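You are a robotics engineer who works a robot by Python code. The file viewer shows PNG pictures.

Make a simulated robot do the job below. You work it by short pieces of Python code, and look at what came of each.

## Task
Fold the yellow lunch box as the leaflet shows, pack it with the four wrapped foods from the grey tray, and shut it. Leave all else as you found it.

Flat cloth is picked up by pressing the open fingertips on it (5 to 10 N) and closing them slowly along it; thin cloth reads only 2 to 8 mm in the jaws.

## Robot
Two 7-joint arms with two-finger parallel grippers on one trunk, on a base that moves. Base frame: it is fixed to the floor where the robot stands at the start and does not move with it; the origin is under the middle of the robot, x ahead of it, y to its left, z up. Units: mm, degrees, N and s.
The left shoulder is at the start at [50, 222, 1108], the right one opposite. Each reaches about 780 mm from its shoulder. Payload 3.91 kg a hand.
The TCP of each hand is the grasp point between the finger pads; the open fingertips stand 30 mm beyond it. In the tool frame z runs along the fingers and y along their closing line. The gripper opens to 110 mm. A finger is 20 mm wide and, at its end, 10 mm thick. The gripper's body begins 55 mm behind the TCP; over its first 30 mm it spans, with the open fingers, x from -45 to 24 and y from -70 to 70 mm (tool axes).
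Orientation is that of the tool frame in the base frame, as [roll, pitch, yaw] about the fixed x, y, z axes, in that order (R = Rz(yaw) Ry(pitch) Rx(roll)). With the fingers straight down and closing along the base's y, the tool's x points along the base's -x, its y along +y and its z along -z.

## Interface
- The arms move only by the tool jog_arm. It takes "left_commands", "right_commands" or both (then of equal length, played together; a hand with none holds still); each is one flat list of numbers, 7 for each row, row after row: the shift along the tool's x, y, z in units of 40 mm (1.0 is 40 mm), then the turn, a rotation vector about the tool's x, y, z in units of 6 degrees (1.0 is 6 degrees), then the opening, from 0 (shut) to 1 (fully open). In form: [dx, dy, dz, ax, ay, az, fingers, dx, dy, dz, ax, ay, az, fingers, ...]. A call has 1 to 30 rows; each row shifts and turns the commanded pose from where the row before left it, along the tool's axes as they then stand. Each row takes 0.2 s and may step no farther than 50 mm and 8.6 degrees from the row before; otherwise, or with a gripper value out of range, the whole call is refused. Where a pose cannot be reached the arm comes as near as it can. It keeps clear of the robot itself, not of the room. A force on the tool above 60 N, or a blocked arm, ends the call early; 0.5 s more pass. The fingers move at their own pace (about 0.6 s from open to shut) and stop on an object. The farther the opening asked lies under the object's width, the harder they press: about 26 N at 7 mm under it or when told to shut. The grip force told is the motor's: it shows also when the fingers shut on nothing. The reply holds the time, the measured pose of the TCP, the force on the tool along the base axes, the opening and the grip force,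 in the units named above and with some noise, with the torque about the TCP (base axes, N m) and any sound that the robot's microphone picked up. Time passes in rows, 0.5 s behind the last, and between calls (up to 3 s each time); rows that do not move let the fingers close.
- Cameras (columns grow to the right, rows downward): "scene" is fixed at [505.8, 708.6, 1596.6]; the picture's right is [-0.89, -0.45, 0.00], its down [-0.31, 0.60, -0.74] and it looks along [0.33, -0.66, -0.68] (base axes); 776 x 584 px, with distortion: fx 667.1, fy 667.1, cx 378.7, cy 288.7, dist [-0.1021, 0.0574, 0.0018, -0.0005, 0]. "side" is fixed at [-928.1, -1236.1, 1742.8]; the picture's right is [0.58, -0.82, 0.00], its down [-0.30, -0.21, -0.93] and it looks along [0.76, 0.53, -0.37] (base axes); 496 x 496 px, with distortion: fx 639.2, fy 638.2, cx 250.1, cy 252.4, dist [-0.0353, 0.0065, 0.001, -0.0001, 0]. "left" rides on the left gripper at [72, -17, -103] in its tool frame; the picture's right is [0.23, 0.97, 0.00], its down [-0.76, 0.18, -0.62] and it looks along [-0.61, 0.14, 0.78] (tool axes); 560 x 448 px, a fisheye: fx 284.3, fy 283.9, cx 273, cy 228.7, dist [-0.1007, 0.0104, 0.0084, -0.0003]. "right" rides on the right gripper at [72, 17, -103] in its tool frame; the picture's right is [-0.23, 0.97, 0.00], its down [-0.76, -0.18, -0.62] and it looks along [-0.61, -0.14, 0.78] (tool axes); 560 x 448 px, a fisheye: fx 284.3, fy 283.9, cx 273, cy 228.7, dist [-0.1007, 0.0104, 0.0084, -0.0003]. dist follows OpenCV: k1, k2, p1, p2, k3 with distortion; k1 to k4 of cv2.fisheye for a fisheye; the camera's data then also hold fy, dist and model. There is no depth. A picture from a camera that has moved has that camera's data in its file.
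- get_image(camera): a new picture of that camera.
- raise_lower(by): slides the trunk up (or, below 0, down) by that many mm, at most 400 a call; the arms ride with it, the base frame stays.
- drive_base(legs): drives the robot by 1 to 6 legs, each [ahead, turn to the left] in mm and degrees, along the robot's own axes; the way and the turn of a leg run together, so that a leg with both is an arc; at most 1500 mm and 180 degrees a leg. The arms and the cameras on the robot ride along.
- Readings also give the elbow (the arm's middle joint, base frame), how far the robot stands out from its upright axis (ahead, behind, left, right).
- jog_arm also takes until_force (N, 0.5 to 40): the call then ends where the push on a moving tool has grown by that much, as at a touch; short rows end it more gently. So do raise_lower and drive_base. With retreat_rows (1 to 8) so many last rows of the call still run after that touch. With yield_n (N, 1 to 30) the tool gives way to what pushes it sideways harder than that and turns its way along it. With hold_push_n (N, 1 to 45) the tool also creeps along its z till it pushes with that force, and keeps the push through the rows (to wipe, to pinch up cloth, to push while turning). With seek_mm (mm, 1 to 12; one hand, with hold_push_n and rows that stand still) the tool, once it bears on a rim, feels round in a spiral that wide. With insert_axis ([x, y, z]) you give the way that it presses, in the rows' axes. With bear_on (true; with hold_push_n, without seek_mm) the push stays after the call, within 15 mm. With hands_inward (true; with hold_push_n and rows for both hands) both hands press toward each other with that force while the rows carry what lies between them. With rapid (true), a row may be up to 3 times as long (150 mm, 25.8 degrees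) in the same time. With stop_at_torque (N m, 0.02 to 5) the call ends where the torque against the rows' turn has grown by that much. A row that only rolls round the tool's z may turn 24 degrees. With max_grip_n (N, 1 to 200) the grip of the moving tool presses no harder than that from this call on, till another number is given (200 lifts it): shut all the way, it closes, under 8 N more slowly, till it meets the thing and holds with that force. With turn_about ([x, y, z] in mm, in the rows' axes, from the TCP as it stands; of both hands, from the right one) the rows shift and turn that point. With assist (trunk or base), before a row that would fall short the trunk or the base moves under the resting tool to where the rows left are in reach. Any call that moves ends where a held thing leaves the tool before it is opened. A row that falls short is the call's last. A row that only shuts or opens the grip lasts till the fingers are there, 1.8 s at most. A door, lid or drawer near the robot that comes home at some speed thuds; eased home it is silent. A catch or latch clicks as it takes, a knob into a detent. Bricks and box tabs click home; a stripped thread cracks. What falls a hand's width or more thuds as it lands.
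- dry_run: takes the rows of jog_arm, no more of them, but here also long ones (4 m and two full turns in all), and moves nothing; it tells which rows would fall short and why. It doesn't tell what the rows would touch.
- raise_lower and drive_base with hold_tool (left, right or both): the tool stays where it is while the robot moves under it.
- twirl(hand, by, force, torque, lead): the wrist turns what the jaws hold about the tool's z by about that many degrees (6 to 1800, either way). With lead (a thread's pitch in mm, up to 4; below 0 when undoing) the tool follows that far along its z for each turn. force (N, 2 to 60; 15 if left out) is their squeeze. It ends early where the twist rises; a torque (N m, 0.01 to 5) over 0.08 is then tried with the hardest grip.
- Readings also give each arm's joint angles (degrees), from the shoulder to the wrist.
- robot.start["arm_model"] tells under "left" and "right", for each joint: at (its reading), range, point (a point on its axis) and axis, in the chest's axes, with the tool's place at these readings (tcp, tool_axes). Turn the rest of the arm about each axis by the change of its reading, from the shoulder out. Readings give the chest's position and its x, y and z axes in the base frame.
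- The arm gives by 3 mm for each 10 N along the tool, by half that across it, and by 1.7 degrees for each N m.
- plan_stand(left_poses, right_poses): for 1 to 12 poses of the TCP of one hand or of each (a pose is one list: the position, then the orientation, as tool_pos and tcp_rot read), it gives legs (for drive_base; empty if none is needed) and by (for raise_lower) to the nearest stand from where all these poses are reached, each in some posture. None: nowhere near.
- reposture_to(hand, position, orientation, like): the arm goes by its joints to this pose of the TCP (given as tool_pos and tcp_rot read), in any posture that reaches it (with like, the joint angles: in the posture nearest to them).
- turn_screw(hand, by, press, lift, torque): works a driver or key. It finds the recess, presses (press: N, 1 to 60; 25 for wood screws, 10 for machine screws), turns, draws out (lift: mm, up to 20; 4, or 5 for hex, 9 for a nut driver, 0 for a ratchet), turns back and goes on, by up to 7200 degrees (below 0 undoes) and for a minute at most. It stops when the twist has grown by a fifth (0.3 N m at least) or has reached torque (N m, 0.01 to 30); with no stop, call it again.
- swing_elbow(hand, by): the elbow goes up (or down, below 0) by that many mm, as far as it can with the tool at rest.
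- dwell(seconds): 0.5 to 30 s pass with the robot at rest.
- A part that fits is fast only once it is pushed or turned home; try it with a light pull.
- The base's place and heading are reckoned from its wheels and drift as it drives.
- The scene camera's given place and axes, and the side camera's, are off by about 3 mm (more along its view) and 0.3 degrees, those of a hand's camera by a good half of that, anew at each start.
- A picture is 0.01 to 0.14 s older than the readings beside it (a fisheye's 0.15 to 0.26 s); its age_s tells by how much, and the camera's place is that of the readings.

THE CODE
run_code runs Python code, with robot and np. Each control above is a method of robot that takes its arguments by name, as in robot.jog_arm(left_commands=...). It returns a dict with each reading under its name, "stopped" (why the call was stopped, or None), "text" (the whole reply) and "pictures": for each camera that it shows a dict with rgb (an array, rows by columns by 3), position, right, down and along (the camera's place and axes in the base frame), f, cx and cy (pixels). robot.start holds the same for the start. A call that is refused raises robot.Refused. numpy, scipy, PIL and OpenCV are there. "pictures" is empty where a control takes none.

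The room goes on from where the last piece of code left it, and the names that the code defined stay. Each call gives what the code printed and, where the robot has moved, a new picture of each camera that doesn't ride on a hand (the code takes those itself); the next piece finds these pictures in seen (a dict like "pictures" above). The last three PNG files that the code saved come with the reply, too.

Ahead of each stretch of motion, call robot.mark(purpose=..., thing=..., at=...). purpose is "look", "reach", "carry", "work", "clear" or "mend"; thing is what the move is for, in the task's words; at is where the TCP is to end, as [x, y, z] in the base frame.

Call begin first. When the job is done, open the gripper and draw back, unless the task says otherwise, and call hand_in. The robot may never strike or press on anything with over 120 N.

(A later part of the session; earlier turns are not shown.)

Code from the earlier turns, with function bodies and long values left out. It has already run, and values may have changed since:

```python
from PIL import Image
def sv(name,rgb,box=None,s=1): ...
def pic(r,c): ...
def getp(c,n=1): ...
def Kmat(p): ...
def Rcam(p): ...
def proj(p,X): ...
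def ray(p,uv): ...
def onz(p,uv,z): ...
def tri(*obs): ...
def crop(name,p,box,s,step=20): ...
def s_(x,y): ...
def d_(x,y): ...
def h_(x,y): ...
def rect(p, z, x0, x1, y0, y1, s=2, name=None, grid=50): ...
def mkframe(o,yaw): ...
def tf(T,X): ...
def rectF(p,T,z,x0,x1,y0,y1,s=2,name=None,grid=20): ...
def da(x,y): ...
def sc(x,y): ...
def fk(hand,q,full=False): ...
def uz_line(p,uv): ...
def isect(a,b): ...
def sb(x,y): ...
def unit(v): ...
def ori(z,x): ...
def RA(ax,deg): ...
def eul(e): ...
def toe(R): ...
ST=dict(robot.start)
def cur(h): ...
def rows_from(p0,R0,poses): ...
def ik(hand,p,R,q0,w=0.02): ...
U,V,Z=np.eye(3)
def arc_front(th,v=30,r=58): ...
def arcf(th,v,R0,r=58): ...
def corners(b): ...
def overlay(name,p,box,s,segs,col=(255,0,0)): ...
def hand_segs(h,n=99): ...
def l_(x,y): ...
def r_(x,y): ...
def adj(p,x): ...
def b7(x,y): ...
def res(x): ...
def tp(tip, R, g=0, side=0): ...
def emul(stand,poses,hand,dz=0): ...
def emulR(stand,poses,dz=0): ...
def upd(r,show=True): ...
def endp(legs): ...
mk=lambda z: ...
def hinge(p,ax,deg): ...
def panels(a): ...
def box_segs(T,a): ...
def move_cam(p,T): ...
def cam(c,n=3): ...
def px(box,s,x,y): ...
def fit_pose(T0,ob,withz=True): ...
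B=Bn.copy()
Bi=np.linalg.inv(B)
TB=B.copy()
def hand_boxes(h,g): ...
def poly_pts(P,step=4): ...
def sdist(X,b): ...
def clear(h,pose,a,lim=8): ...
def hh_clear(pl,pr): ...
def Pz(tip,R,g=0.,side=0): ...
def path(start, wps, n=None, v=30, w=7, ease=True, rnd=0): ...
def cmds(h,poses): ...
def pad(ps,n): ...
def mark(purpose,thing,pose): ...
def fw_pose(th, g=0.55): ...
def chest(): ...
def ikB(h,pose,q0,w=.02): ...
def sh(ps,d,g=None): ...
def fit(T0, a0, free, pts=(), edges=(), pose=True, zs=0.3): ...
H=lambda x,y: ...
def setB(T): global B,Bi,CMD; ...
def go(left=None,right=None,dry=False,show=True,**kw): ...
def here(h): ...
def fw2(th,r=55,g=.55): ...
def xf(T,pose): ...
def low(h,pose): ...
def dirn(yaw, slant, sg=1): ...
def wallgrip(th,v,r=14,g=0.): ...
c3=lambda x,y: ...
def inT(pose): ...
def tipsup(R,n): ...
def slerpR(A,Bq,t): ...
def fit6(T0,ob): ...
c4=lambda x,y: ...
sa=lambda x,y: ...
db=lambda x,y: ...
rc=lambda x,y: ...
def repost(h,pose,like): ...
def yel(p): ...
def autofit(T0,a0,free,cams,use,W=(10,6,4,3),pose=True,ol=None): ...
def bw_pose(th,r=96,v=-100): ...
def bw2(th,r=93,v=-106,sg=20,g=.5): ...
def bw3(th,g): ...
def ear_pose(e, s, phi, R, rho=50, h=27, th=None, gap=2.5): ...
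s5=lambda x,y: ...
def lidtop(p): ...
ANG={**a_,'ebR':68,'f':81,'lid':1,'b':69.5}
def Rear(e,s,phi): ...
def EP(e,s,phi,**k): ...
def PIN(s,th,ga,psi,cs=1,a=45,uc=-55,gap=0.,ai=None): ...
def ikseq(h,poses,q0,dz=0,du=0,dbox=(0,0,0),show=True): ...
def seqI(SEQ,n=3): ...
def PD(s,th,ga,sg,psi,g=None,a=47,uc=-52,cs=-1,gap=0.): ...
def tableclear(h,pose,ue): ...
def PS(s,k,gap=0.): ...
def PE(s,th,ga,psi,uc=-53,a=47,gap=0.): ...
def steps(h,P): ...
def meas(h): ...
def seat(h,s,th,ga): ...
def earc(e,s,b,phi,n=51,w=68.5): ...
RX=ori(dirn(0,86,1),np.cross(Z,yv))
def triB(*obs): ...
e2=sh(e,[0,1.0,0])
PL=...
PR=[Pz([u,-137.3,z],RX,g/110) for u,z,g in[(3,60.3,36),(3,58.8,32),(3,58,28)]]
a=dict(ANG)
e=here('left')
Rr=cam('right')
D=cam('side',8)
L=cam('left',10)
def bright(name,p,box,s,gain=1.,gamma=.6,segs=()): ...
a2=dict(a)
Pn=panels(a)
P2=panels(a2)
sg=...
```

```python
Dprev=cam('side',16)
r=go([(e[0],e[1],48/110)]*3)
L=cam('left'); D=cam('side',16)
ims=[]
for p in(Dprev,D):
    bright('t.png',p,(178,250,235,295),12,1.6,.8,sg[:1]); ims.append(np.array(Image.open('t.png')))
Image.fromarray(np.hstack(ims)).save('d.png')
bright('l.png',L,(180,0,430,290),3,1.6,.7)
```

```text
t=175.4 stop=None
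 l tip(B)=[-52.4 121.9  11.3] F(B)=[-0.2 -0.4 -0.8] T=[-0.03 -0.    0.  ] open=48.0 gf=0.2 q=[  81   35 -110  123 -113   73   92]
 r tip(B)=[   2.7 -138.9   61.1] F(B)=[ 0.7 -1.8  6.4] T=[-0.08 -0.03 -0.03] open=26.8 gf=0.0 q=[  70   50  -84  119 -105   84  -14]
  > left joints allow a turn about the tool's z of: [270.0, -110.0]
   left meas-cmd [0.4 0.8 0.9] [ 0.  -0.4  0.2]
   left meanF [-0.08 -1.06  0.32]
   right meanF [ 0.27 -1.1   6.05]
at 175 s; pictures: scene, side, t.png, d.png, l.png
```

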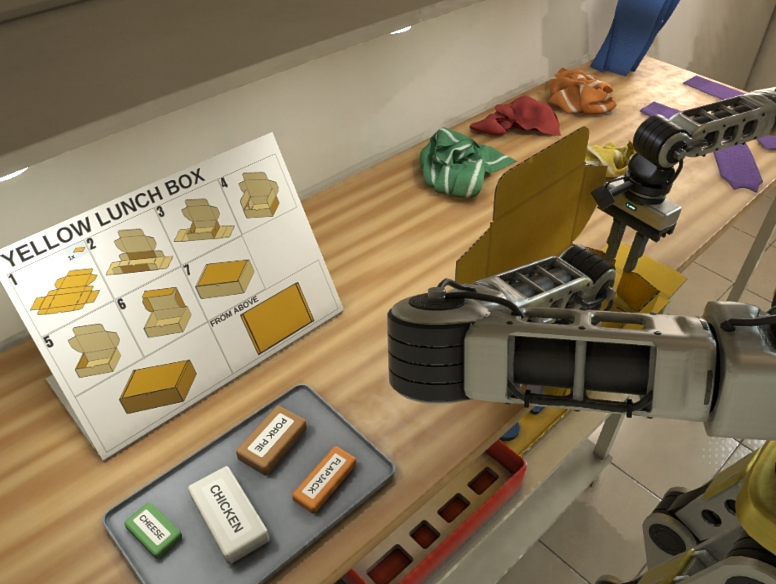

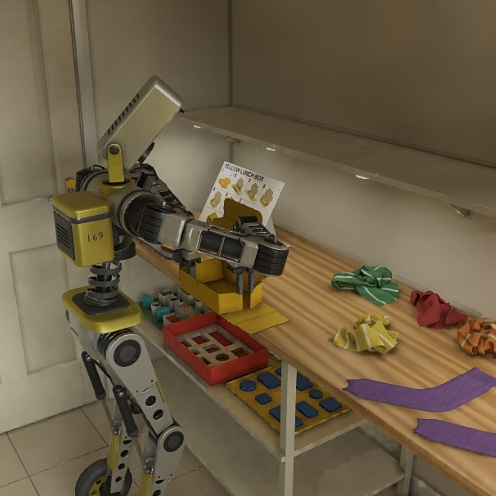

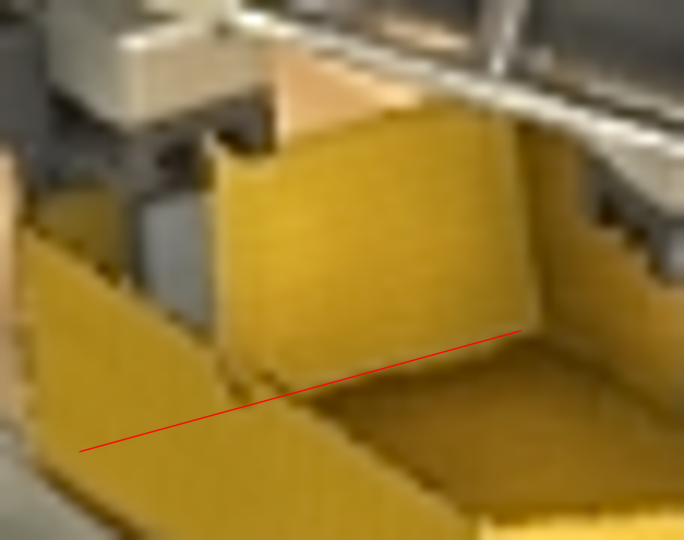

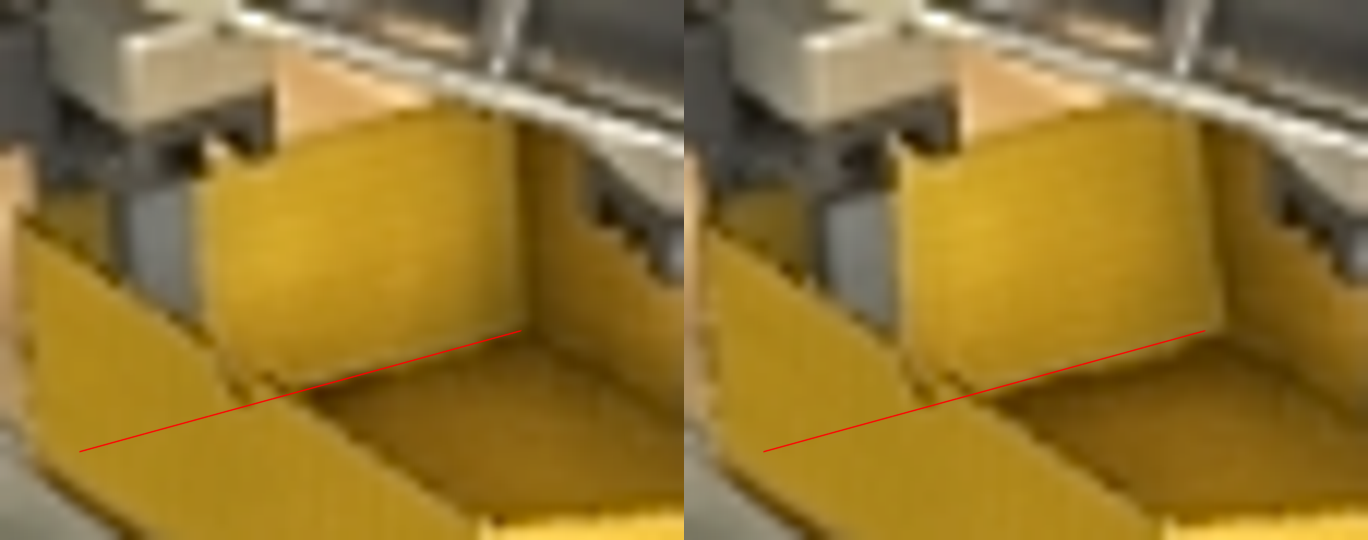

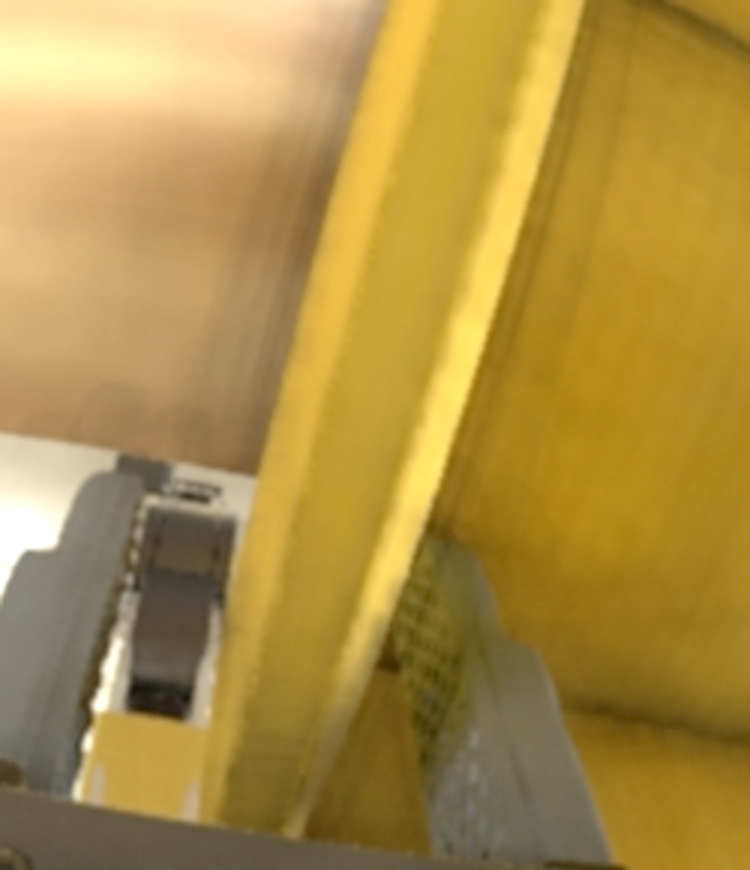

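```python
Rv=PE(1,90,180,7)[1]
p1=Pz([-23,121.5,26],Rv,14/110)
PL=path(here('left'),[p1],n=4)+[p1]+[(p1[0],p1[1],0.)]*1
print(steps('left',PL),clear('left',p1,dict(ANG,b=90,f=88,sL=90,iL=180),20))
mark('work','yellow lunch box (left inner panel)',sh(p1,[0,0,-15]))
r=go(PL,max_grip_n=14)
PL=[sh(p1,[0,0,-d],0.) for d in(0,3,6,9,12,15,15)]
r=go(PL,until_force=36)
print(r['text'][-300:])
L=cam('left'); D=cam('side',16)
bright('d.png',D,(178,250,235,295),16,1.6,.8,sg[:1]); bright('l.png',L,(180,0,430,290),3,1.6,.7)
```

```text
[(7, np.float64(1.0)), (12, np.float64(1.9)), (9, np.float64(1.4)), (4, np.float64(0.7)), (0, np.float64(0.0)), (0, np.float64(0.0))] ['cam/lid 20', 'tip+/efL -0', 'tip-/efL 12', 'fin+/efL -0', 'fin-/efL 12', 'tip+/ebL 17', 'fin+/ebL 19', 'tip+/sL 9', 'tip-/sL 5', 'fin+/sL 9', 'fin-/sL 5', 'fin+/spL 2', 'fin-/spL 5', 'tip+/iL 2', 'tip-/iL 12', 'fin+/iL 2', 'fin-/iL 12', 'cam/dL 19']
t=178.2 stop=None
 l tip(B)=[-21.3 125.5  25.6] F(B)=[-1.5  5.7 -0.3] T=[ 0.18 -0.18 -0.27] open=10.8 gf=12.1 q=[  83   36 -109  122 -115   74   91]
 r tip(B)=[   3.3 -139.1   61.6] F(B)=[ 1.2 -2.6  7.2] T=[-0.02 -0.03 -0.01] open=26.3 gf=0.0 q=[  70   50  -84  119 -105   84  -15]
  > left joints allow a turn about the tool's z of: [280.0, -110.0]
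   left meas-cmd [ 1.6  3.7 -0.4] [ 0.7 -0.2 -0.6]
   left meanF [-0.92  4.72 -0.27]
   right meanF [ 0.8  -2.56  6.32]
t=179.8 stop=None
 l tip(B)=[-22.1 124.   17.1] F(B)=[-2.4  9.8 14.2] T=[-0.2   0.09 -0.29] open=10.9 gf=13.0 q=[  82   36 -109  121 -117   73   91]
 r tip(B)=[   3.3 -138.5   64.2] F(B)=[ 2.4 -2.2  7.3] T=[-0.04 -0.07 -0.01] open=26.2 gf=0.1 q=[  70   50  -84  119 -105   84  -14]
  > left joints allow a turn about the tool's z of: [280.0, -120.0]
   left meas-cmd [0.7 2.7 6.1] [-0.4 -0.5 -0.3]
turn about the tool's z of: [280.0, -120.0]
trunk travel left (down, up): [-452.0, 31.0]
robot x, y, heading: [226.9, 72.7, -19.4]
stands out: [428.0, 293.0, 448.0, 496.0]
chest position: [228.7, 76.6, 1210.2]
chest axes: [[0.9437, -0.3309, 0.0012], [0.3309, 0.9437, -0.0007], [-0.0009, 0.0011, 1.0]]
at 180 s; pictures: scene, side, d.png, l.png
```

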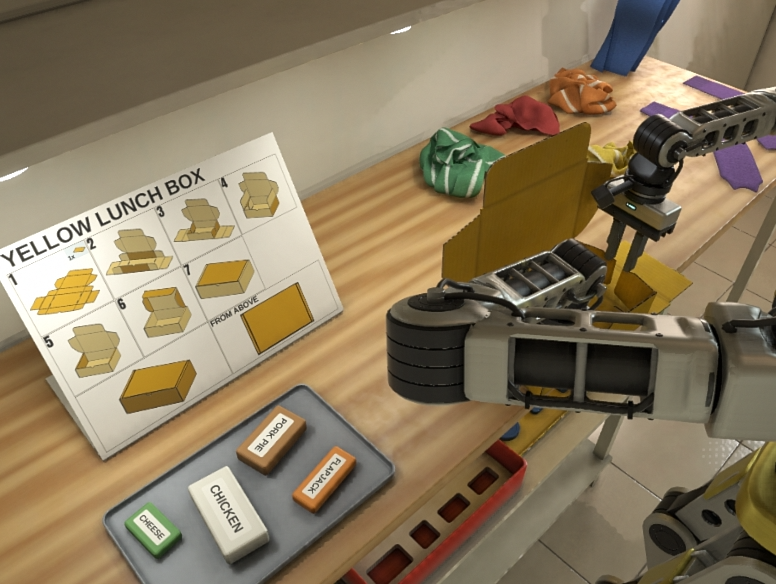

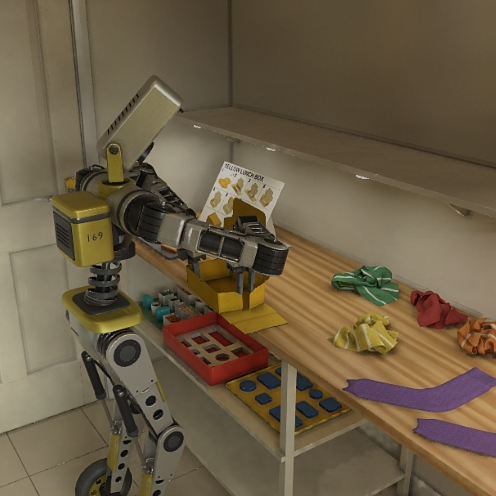

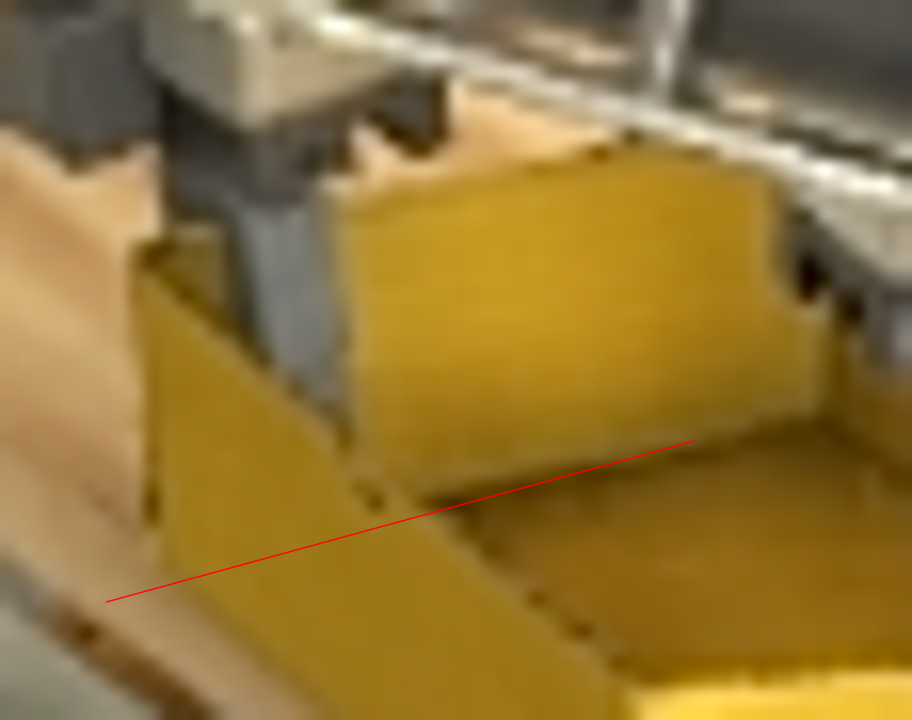

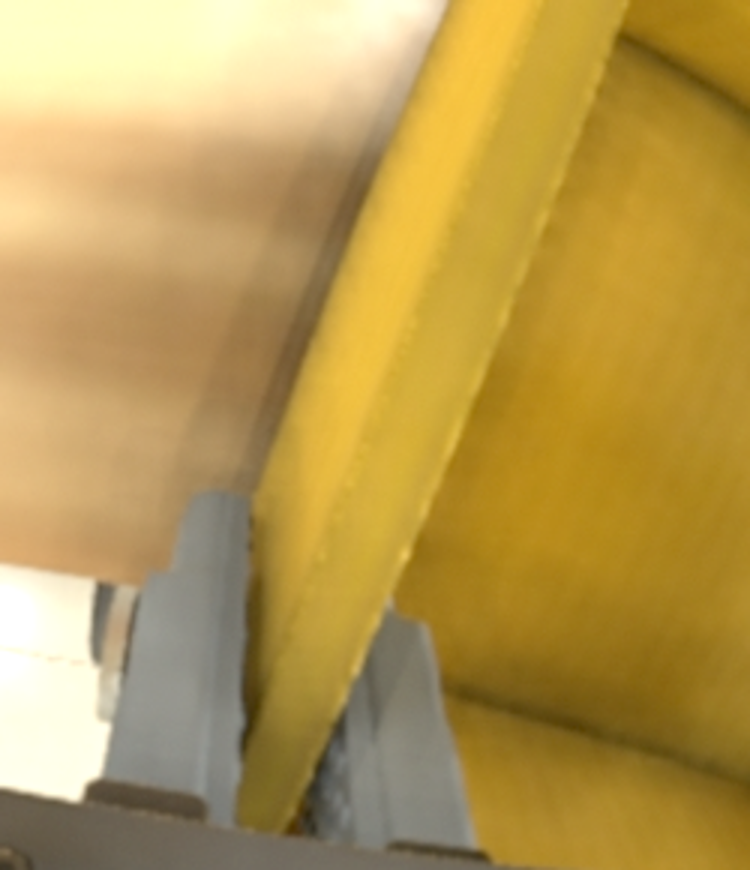

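```python
S=cam('scene'); Rr=cam('right')
a=dict(ANG); a.update(sL=90,iL=180,ebL=90,efL=90,b=88,f=86)
T0=B@hinge([0,-137,0],Z,-5)
T1,A1=autofit(T0,a,['b','f'],[S,Rr,D],['iR','sR','dL','dR','t','f'],W=(10,8,6,4,3))
overlay('o.png',S,(430,110,700,420),4,box_segs(T1,A1)); overlay('r.png',Rr,(0,0,560,448),2,box_segs(T1,A1)); overlay('l.png',L,(0,0,560,448),2,box_segs(T1,A1))
```

```text
n 243 med 0.66 dpose [ 8.    3.42 -2.08] {'b': 90.4, 'f': 85.5}
at 180 s; pictures: o.png, r.png, l.png
```

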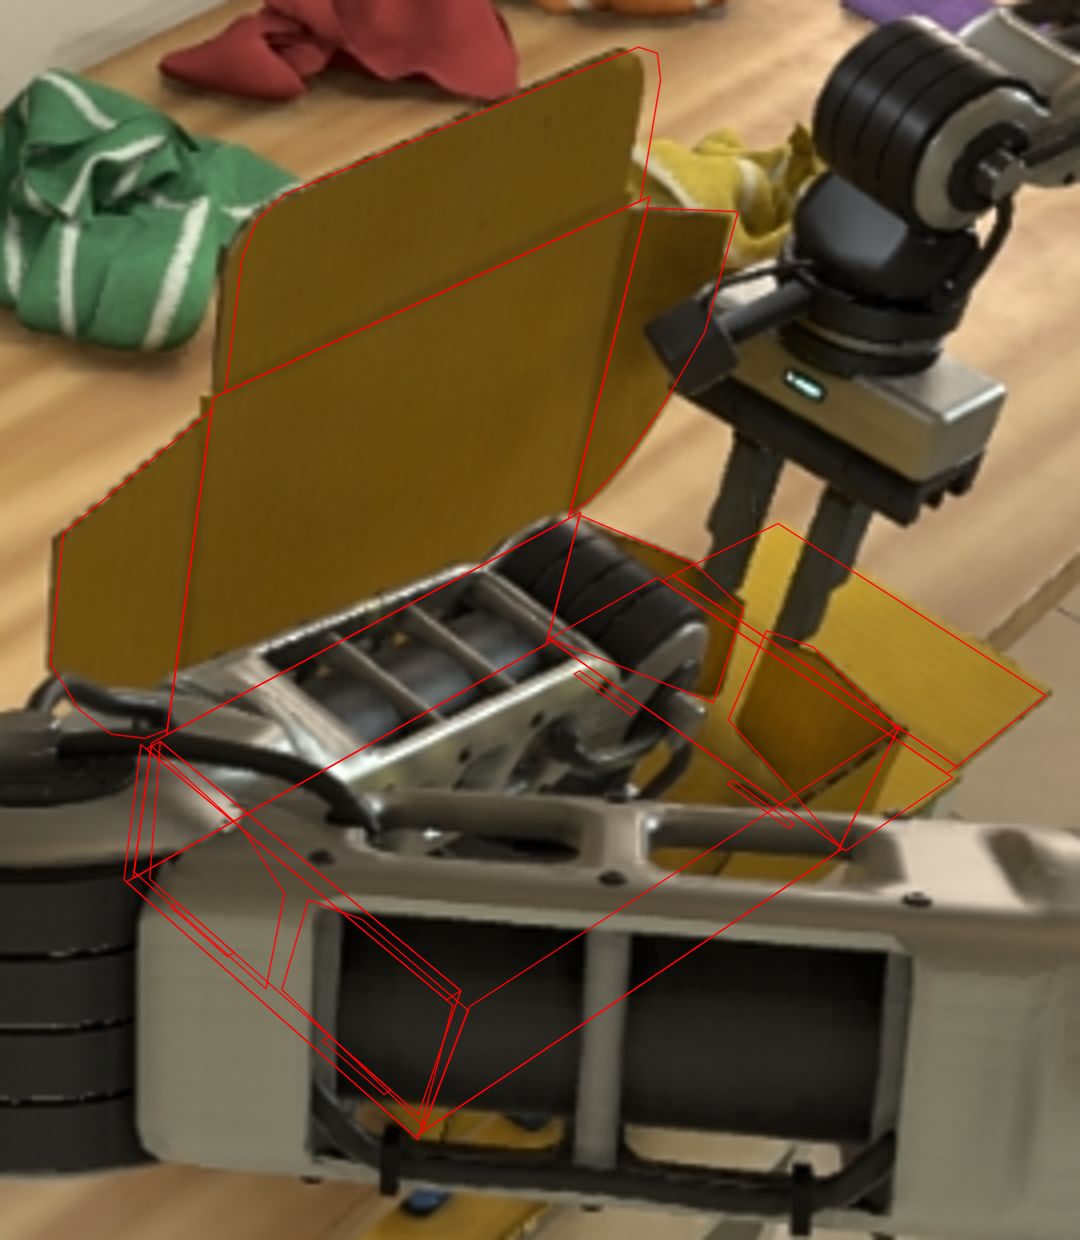

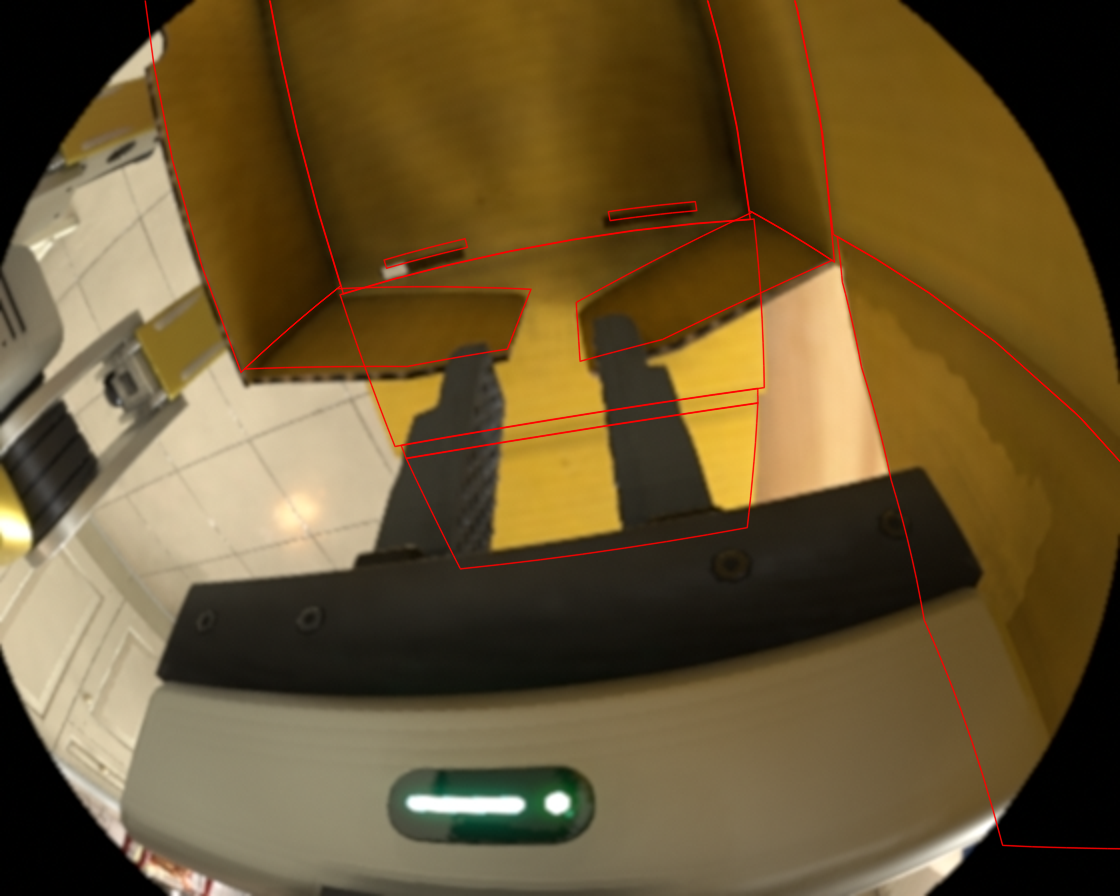

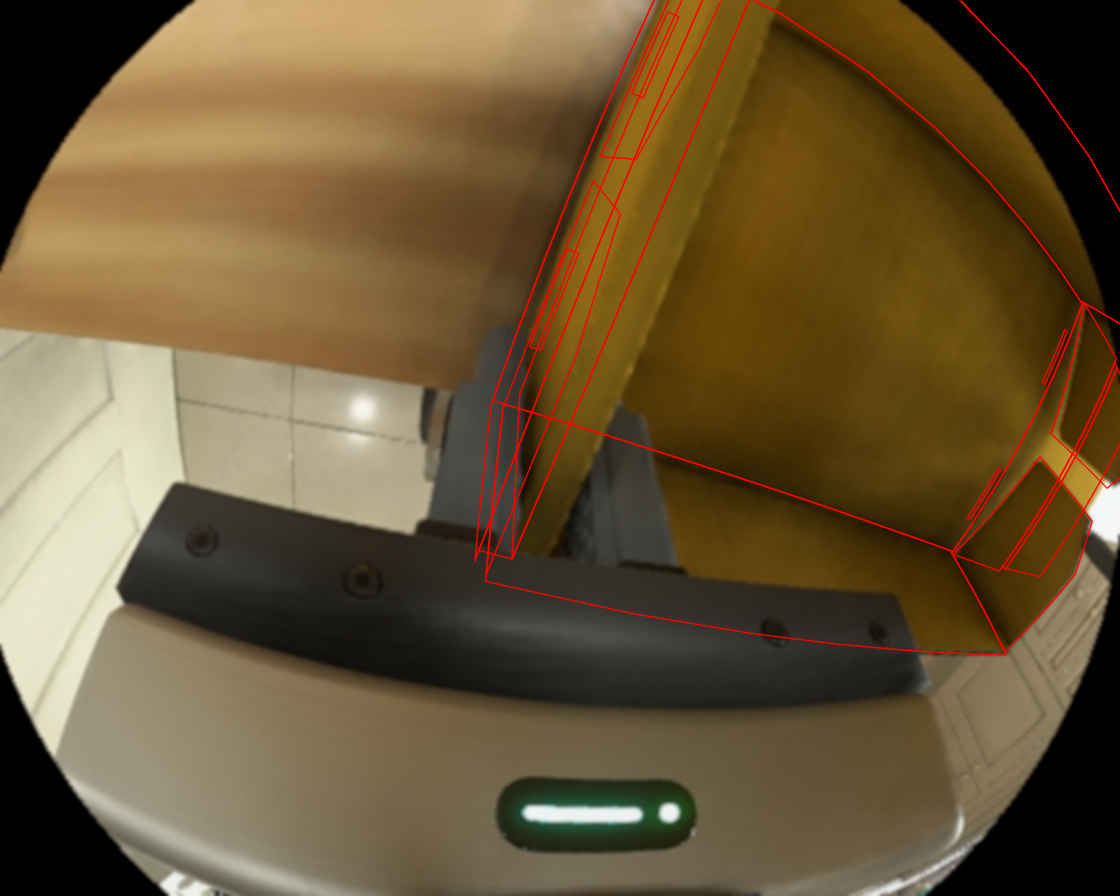

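```python
bs=(430,110)
pts=[(Rr,'slot1R',None,H(650,215)),(Rr,'slot-1R',None,H(424,263)),(S,'iR',3,px(bs,4,1052,692)),(S,'iR',2,px(bs,4,778,527)),(L,'slot1R',None,H(1058,358)),(L,'slot-1R',None,H(985,495))]
T2,A2=fit(T1,A1,[],pts,zs=2)
def onB(p,uv,z,T=None):
    T=B if T is None else T
    return tf(np.linalg.inv(T),onz(p,uv,T[2,3]+z))
print('wall bottom',[np.round(onB(L,H(*q),-2,T2),1) for q in[(655,8),(585,185),(532,335)]])
print('top outer',[np.round(onB(L,H(*q),72.5,T2),1) for q in[(722,5),(630,250),(535,505)]])
print('top inner',[np.round(onB(L,H(*q),72.5,T2),1) for q in[(778,5),(680,250),(560,545)]])
p,R=cur('left'); Ti=np.linalg.inv(T2); print('left tip in new frame',tf(Ti,p+30*R[:,2]),'y axis',Ti[:3,:3]@R[:,1],'z',Ti[:3,:3]@R[:,2])
print(tf(np.linalg.inv(TB),T2[:3,3]),toe(TB[:3,:3].T@T2[:3,:3]))
```

```text
dpose [-2.33 -2.67  0.66 -0.12] {} rms 0.70
wall bottom [array([ 62. , 123.9,  -2. ]), array([ -2.5, 122.9,  -2. ]), array([-51.3, 121.9,  -2. ])]
top outer [array([ 39.9, 122.4,  72.5]), array([ -8.9, 121.3,  72.5]), array([-59.1, 119.8,  72.5])]
top inner [array([ 46.1, 113.6,  72.5]), array([ -5.7, 113.7,  72.5]), array([-67. , 111.9,  72.5])]
left tip in new frame [-53.27 118.96  17.22] y axis [ 0.11 -0.99  0.01] z [ 0.13  0.01 -0.99]
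[-46.06  99.14  -0.12] [ 0.    0.   -6.38]
at 180 s; pictures: none, as the robot has not moved
```

```python
setB(T2@mkframe([0,0,0],.5)); ANG.update(sL=90,iL=180,ebL=90,efL=90,b=88,f=85,ebR=72,efR=74)
p,R,g=meas('left'); tip=p+30*R[:,2]; print(tip)
Rv=RA(Z,.6)@PE(1,90,180,7)[1]
p1=Pz(tip+[0,.8,1],Rv,0.)
PL=path(here('left'),[p1],n=3)+[p1]+[sh(p1,[0,0,-d]) for d in(4,8,12,15,18,18)]
hr=here('right'); PR=path(hr,[sh(hr,[0,0,10]),sh(hr,[0,-2,36])],n=5)
print(steps('left',PL))
mark('work','yellow lunch box (left inner panel)',PL[-1])
r=go(PL,PR,max_grip_n=200,until_force=40)
L=cam('left'); D=cam('side',16); Rr=cam('right')
bright('d.png',D,(183,250,240,295),16,1.6,.8); overlay('l.png',L,(0,0,560,448),2,box_segs(B,ANG)); overlay('r.png',Rr,(0,0,560,448),2,box_segs(B,ANG))
```

```text
box in table frame [-46.06  99.14   0.  ] yaw -5.9
[-52.23 119.42  17.1 ]
[(3, np.float64(1.8)), (3, np.float64(1.8)), (3, np.float64(1.8)), (0, np.float64(0.0)), (4, np.float64(0.0)), (4, np.float64(0.0)), (4, np.float64(0.0)), (3, np.float64(0.0)), (3, np.float64(0.0)), (0, np.float64(0.0))]
t=182.5 stop=None
 l tip(B)=[-49.6 119.8  10.8] F(B)=[-0.8  1.9 22.4] T=[ 0.09 -0.02 -0.01] open=9.1 gf=18.7 q=[  82   36 -111  121 -118   71   86]
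 r tip(B)=[  -3.6 -141.7   95.5] F(B)=[-0.5 -0.5  0.3] T=[-0.01 -0.02  0.01] open=27.5 gf=0.0 q=[  73   50  -82  121 -100   87  -14]
  > left joints allow a turn about the tool's z of: [270.0, -130.0]
  > right joints allow a turn about the tool's z of: [190.0, -160.0]
   left meas-cmd [ 2.3 -0.5 10.7] [ 0.  -0.6 -0.1]
   right meas-cmd [-3.2 -2.   1.5] [ 0.3  0.1 -0.1]
at 183 s; pictures: scene, side, d.png, l.png, r.png
```

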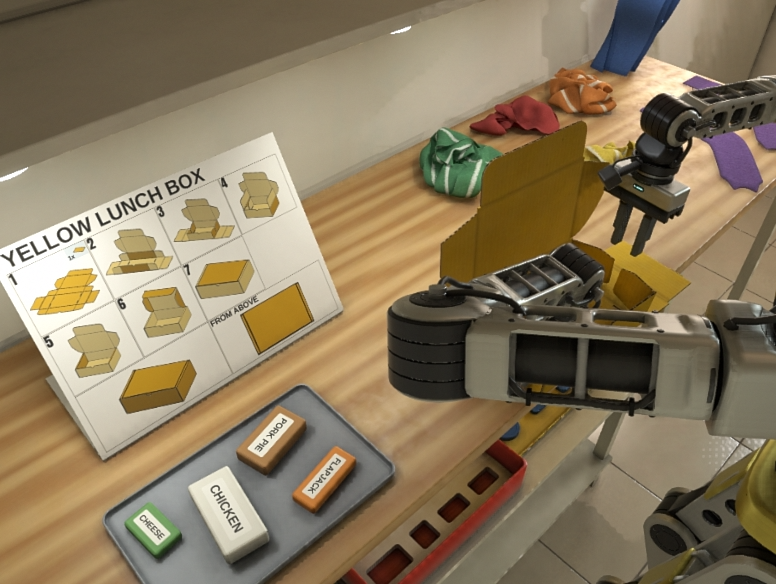

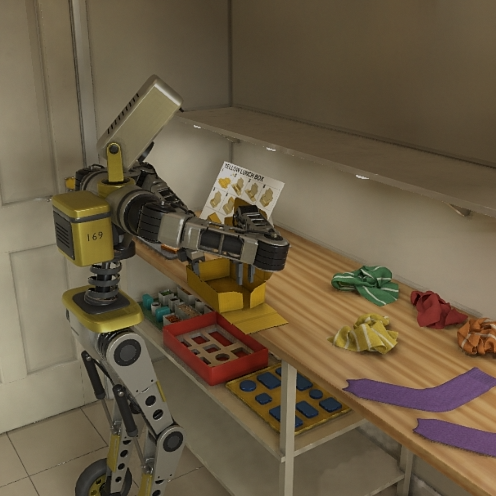

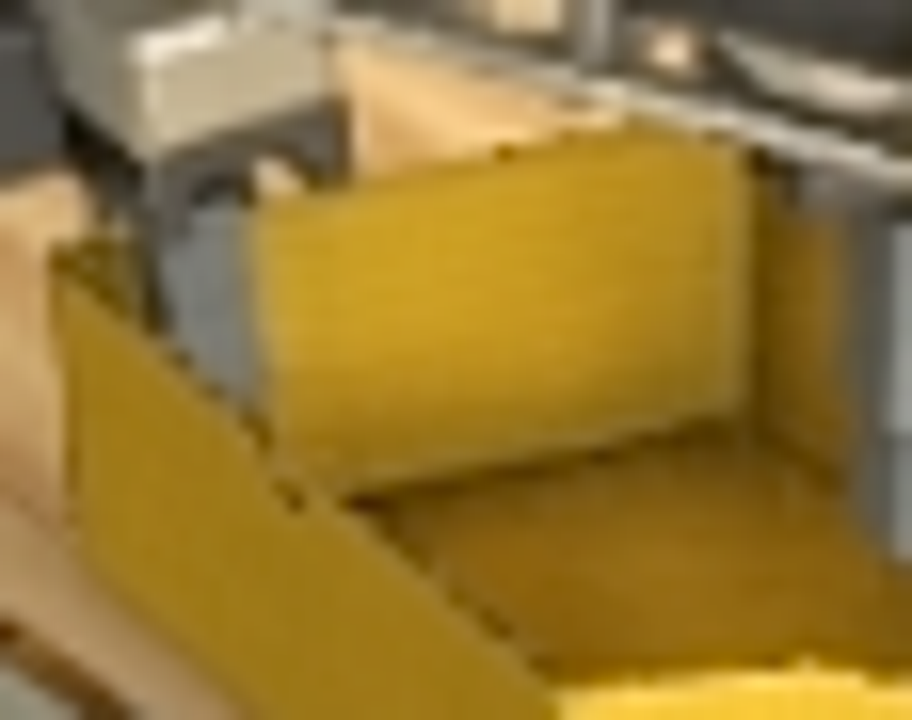

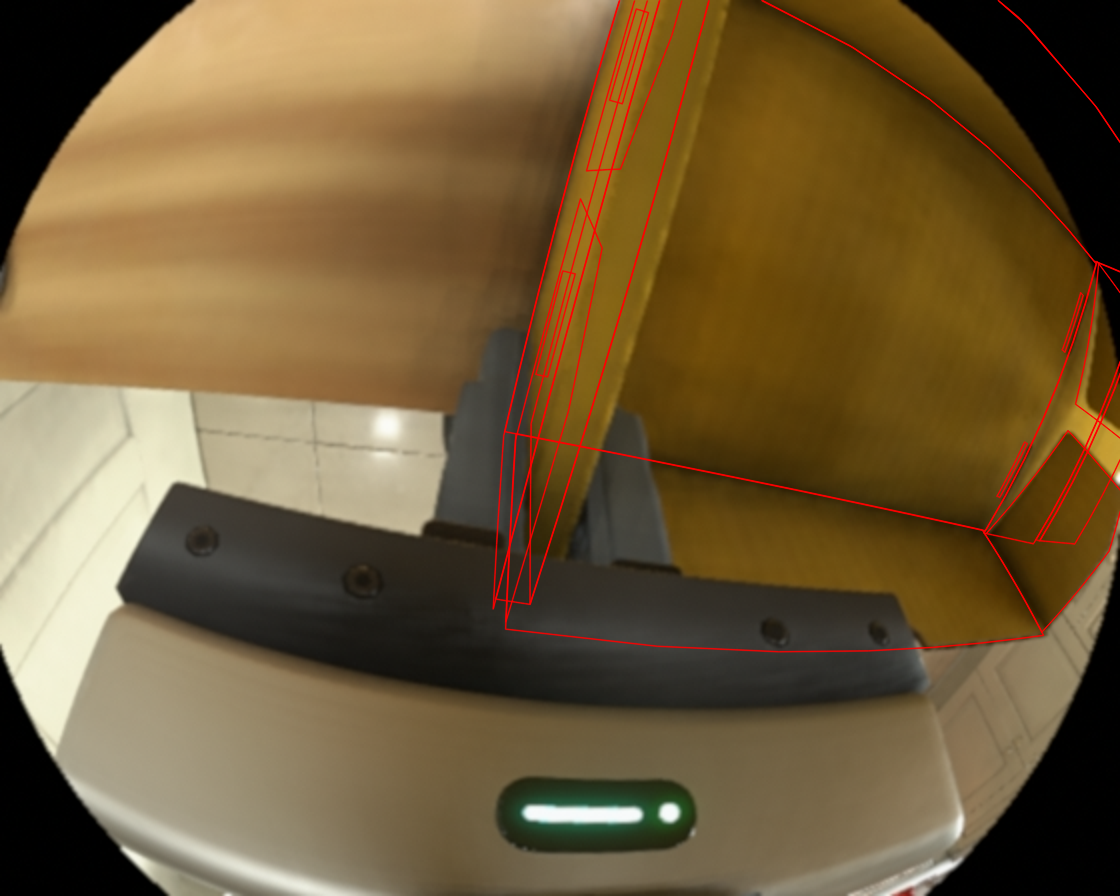

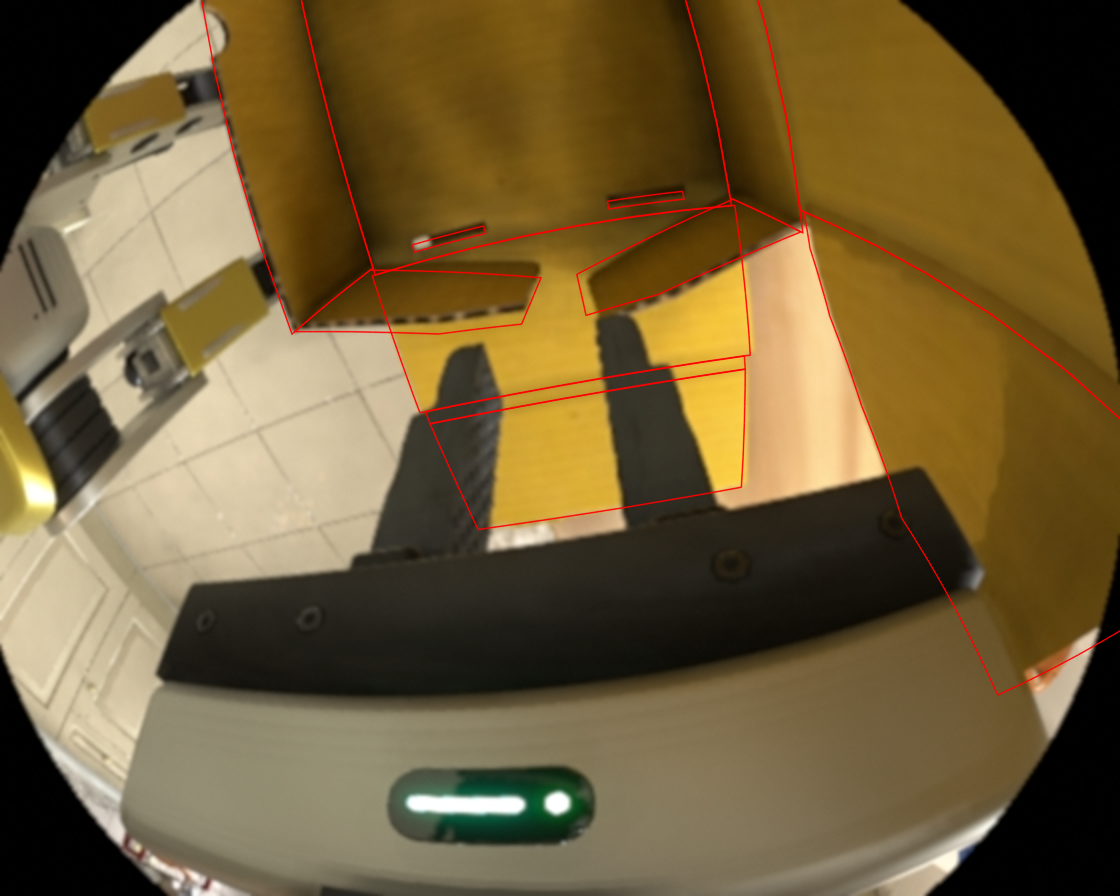

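```python
ANG.update(efR=82,ebR=75)
RP=ori(dirn(4,20,1),Z)
mid_=Pz([6,25,100],RP,0.)
fin=Pz([8,120,80],RP,0.)
PR=path(here('right'),[Pz([2,-60,112],slerpR(here('right')[1],RP,.5),0.),mid_],v=30,w=7.8,rnd=.5)
for p in PR+[fin]: print(np.round(p[0]+30*p[1][:,2]),clear('right',p,ANG,15),hh_clear(meas('left'),p))
go(None,PR+path(mid_,[fin]),dry=True)
ikseq('right',PR[1::2]+[fin],ST['right_joint angles'])
```

```text
[  -0. -130.   96.] [] (140, 'wrist', 'cam')
[   0. -111.   99.] [] (140, 'wrist', 'cam')
[  1. -92. 103.] [] (141, 'wrist', 'cam')
[  2. -74. 108.] [] (130, 'body', 'tip-')
[  2. -55. 111.] [] (113, 'body', 'tip-')
[  3. -35. 108.] [] (95, 'body', 'tip-')
[  4. -15. 105.] [] (78, 'body', 'tip-')
[  5.   4. 103.] [] (62, 'body', 'tip-')
[  6.  18. 101.] [] (52, 'body', 'tip-')
[  6.  25. 100.] [] (47, 'body', 'tip-')
[  8. 120.  80.] ['tip-/efL 11', 'tip+/ebL 7', 'tip-/ebL 11', 'tip+/sL 6', 'tip-/sL 5', 'tip+/spL -1', 'tip-/spL -1', 'tip+/iL -1', 'tip-/iL -1'] (12, 'body', 'body')
15 rows: every row is in reach
   [ 70  53 -79 121 -99  77 -16] 0
   [ 64  55 -75 122 -96  62 -20] 0
   [ 56  56 -73 120 -94  46 -26] 0
   [ 45  52 -70 116 -86  31 -41] 0
   [ 37  48 -65 112 -77  27 -55] 0
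   [ 40  30 -70 102 -96  25 -39] 0
at 183 s; pictures: scene, side
```

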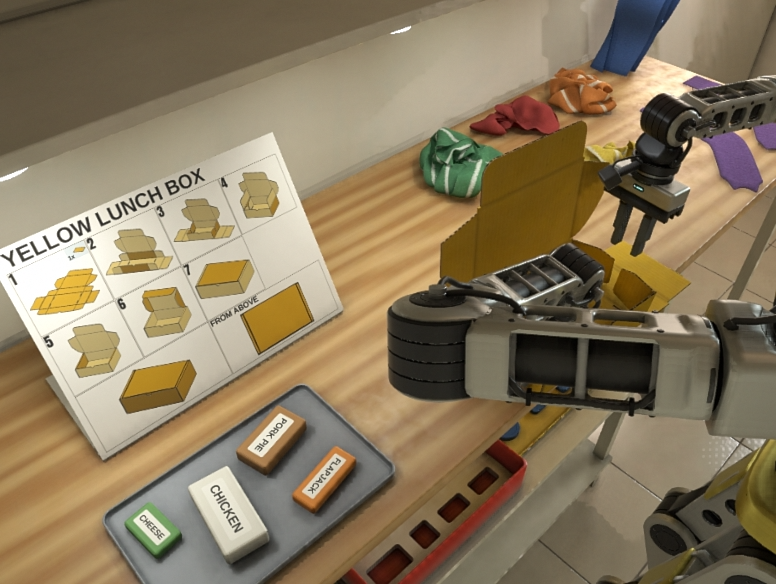

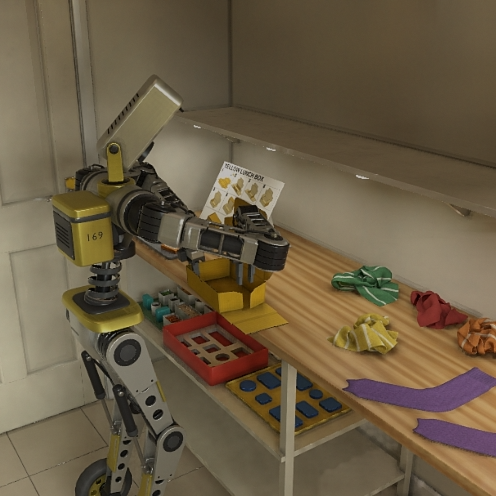

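```python
mark('reach','yellow lunch box (left inner panel)',fin)
r=go(None,PR)
Rr=cam('right',10)
overlay('r.png',Rr,(0,0,560,448),2,box_segs(B,ANG)); bright('r2.png',Rr,(140,60,420,260),5,1.5,.75)
```

```text
t=184.9 stop=None
 l tip(B)=[-49.6 119.7  10.5] F(B)=[-0.8  2.6 21.5] T=[ 0.06 -0.    0.03] open=8.5 gf=18.4 q=[  82   36 -111  121 -118   71   86]
 r tip(B)=[  6.3  23.2 103.4] F(B)=[-0.8 -0.5 -0.2] T=[-0.01 -0.02  0.01] open=0.0 gf=20.0 q=[ 38  48 -66 112 -75  27 -56]
  > right joints allow a turn about the tool's z of: [350.0, -120.0]
   right meas-cmd [ 0.5 -1.8  3.4] [0.  0.  0.4]
at 185 s; pictures: scene, side, r.png, r2.png
```

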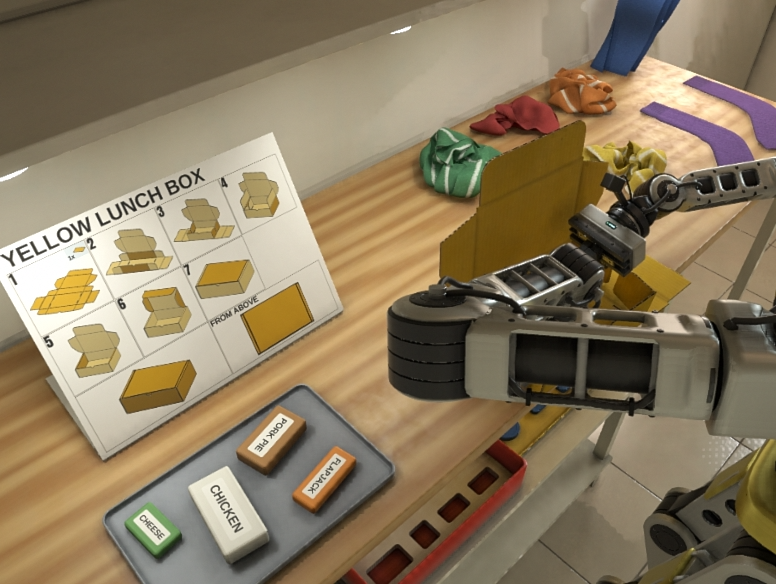

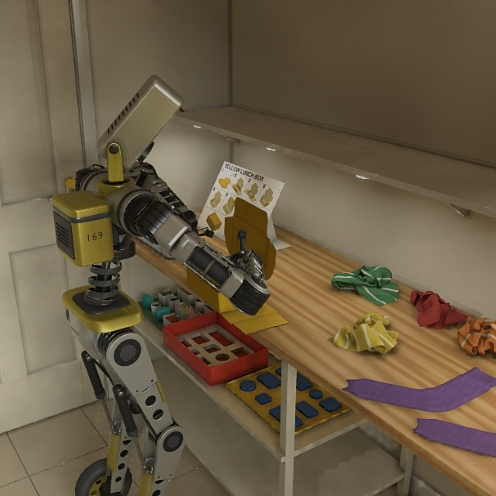

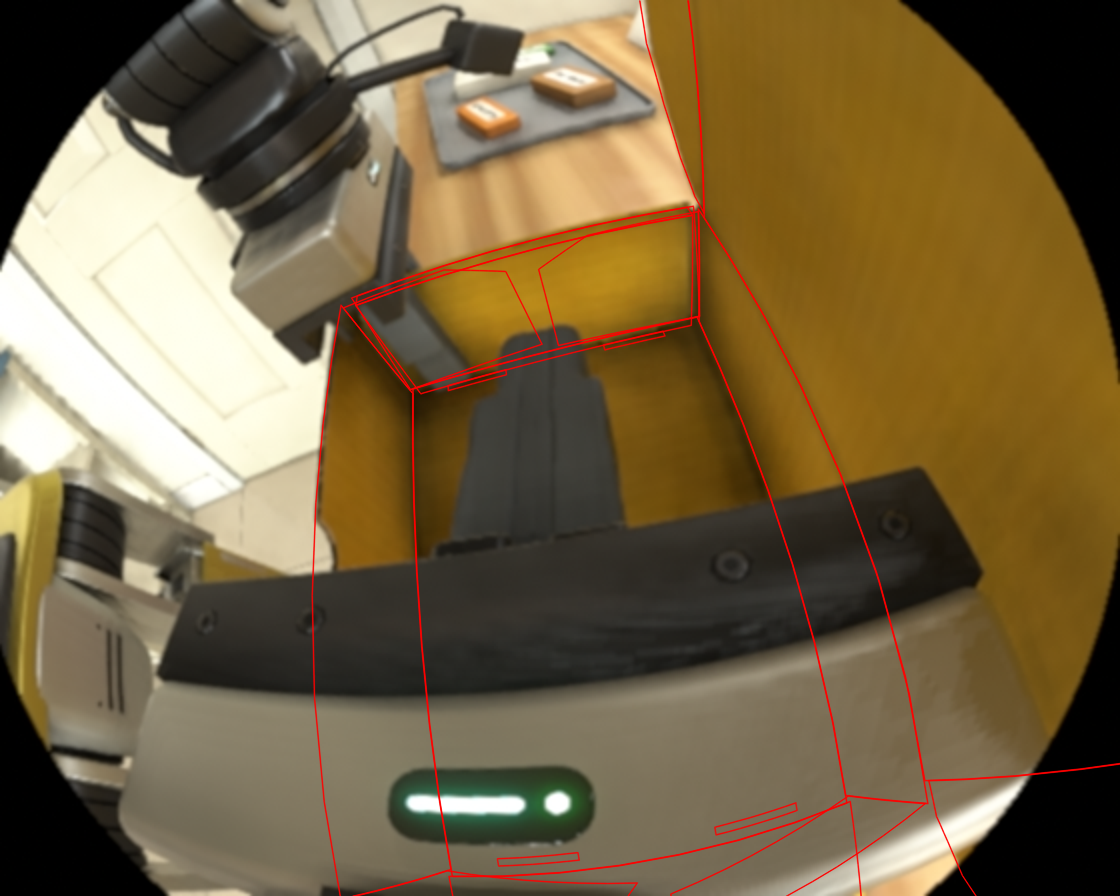

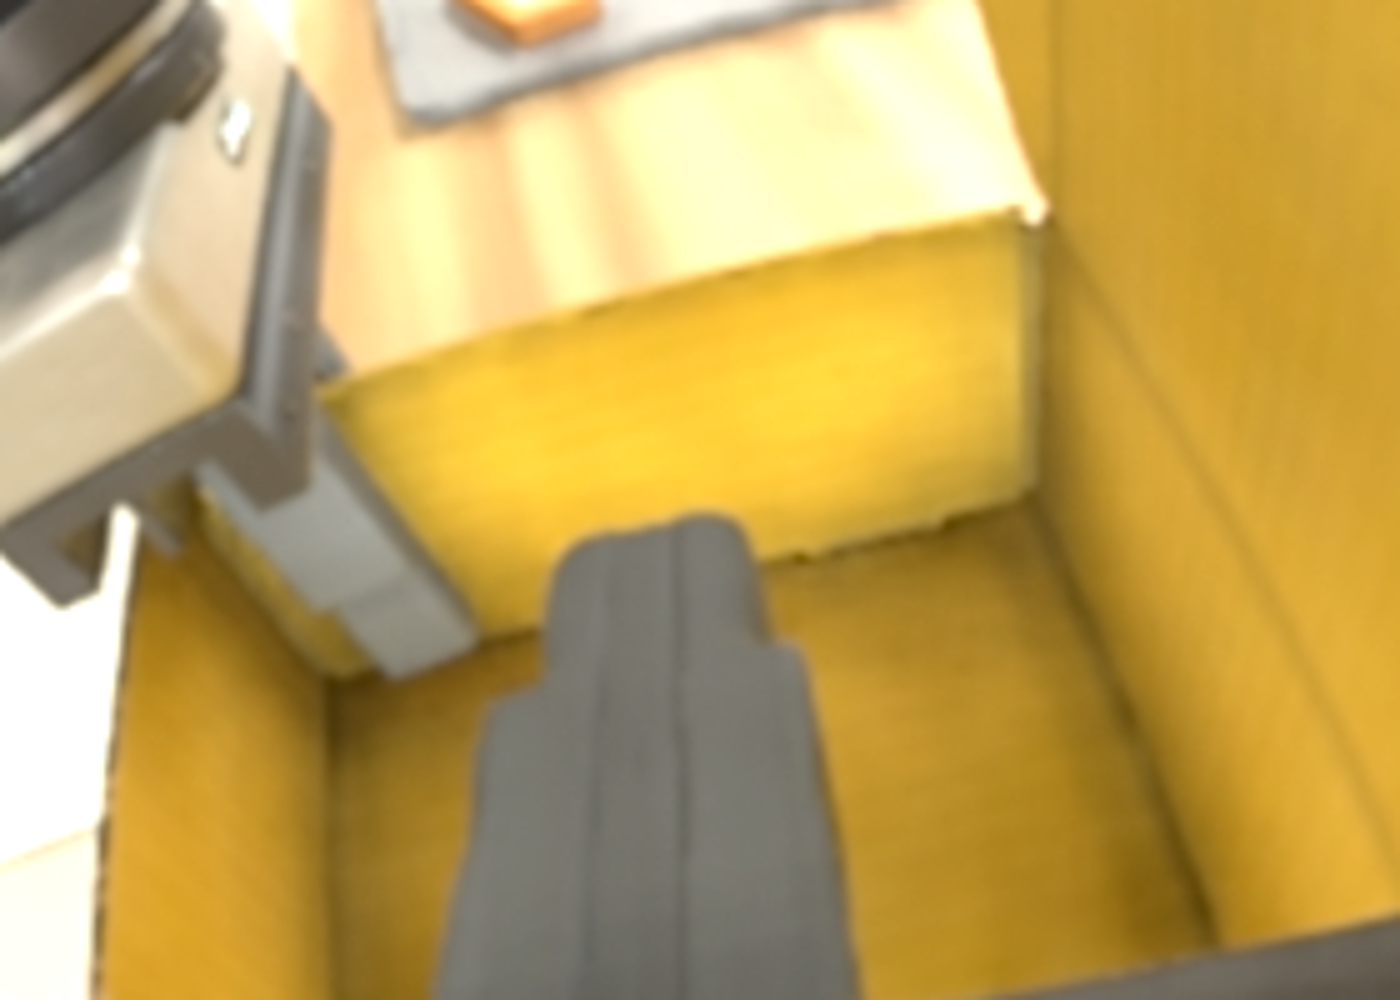

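```python
L=cam('left',10)
bright('r2.png',Rr,(270,90,370,190),11,1.1,.9)
bright('l2.png',L,(270,0,380,130),8,1.3,.8)
def onV(p,uv,v):
    o=tf(Bi,p['position']); d=Bi[:3,:3]@ray(p,uv); return o+d*(v-o[1])/d[1]
bb=(140,60)
print('foot',[np.round(onV(Rr,px(bb,5,*q),115.4),1) for q in[(780,556),(985,510),(510,630)]])
print('tab bottom',[np.round(onV(Rr,px(bb,5,*q),115.4),1) for q in[(820,556),(930,530)]])
print('top sil',[np.round(onV(Rr,px(bb,5,*q),v),1) for v in(116,122) for q in[(450,342),(700,272),(950,216)]])
print('corner floor',np.round(onB(Rr,px(bb,5,1036,494),0),1),np.round(onB(Rr,px(bb,5,328,682),0),1))
print(tf(Bi,Rr['position']),tf(Bi,L['position']))
```

```text
foot [array([ 20.7, 115.4,   6.9]), array([ 63.7, 115.4,   6.6]), array([-36.1, 115.4,   5.7])]
tab bottom [array([ 28.5, 115.4,   4.1]), array([ 51.7, 115.4,   4.3])]
top sil [array([-24. , 116. ,  79.6]), array([ 19.4, 116. ,  79.8]), array([ 62.8, 116. ,  80.5]), array([-25.2, 122. ,  75.4]), array([ 19.5, 122. ,  75.6]), array([ 64.3, 122. ,  76.3])]
corner floor [ 77.1 123.    0. ] [-79.3 120.6   0. ]
[ 15.71 -78.79 215.3 ] [  3.54 134.94 152.01]
at 185 s; pictures: r2.png, l2.png
```

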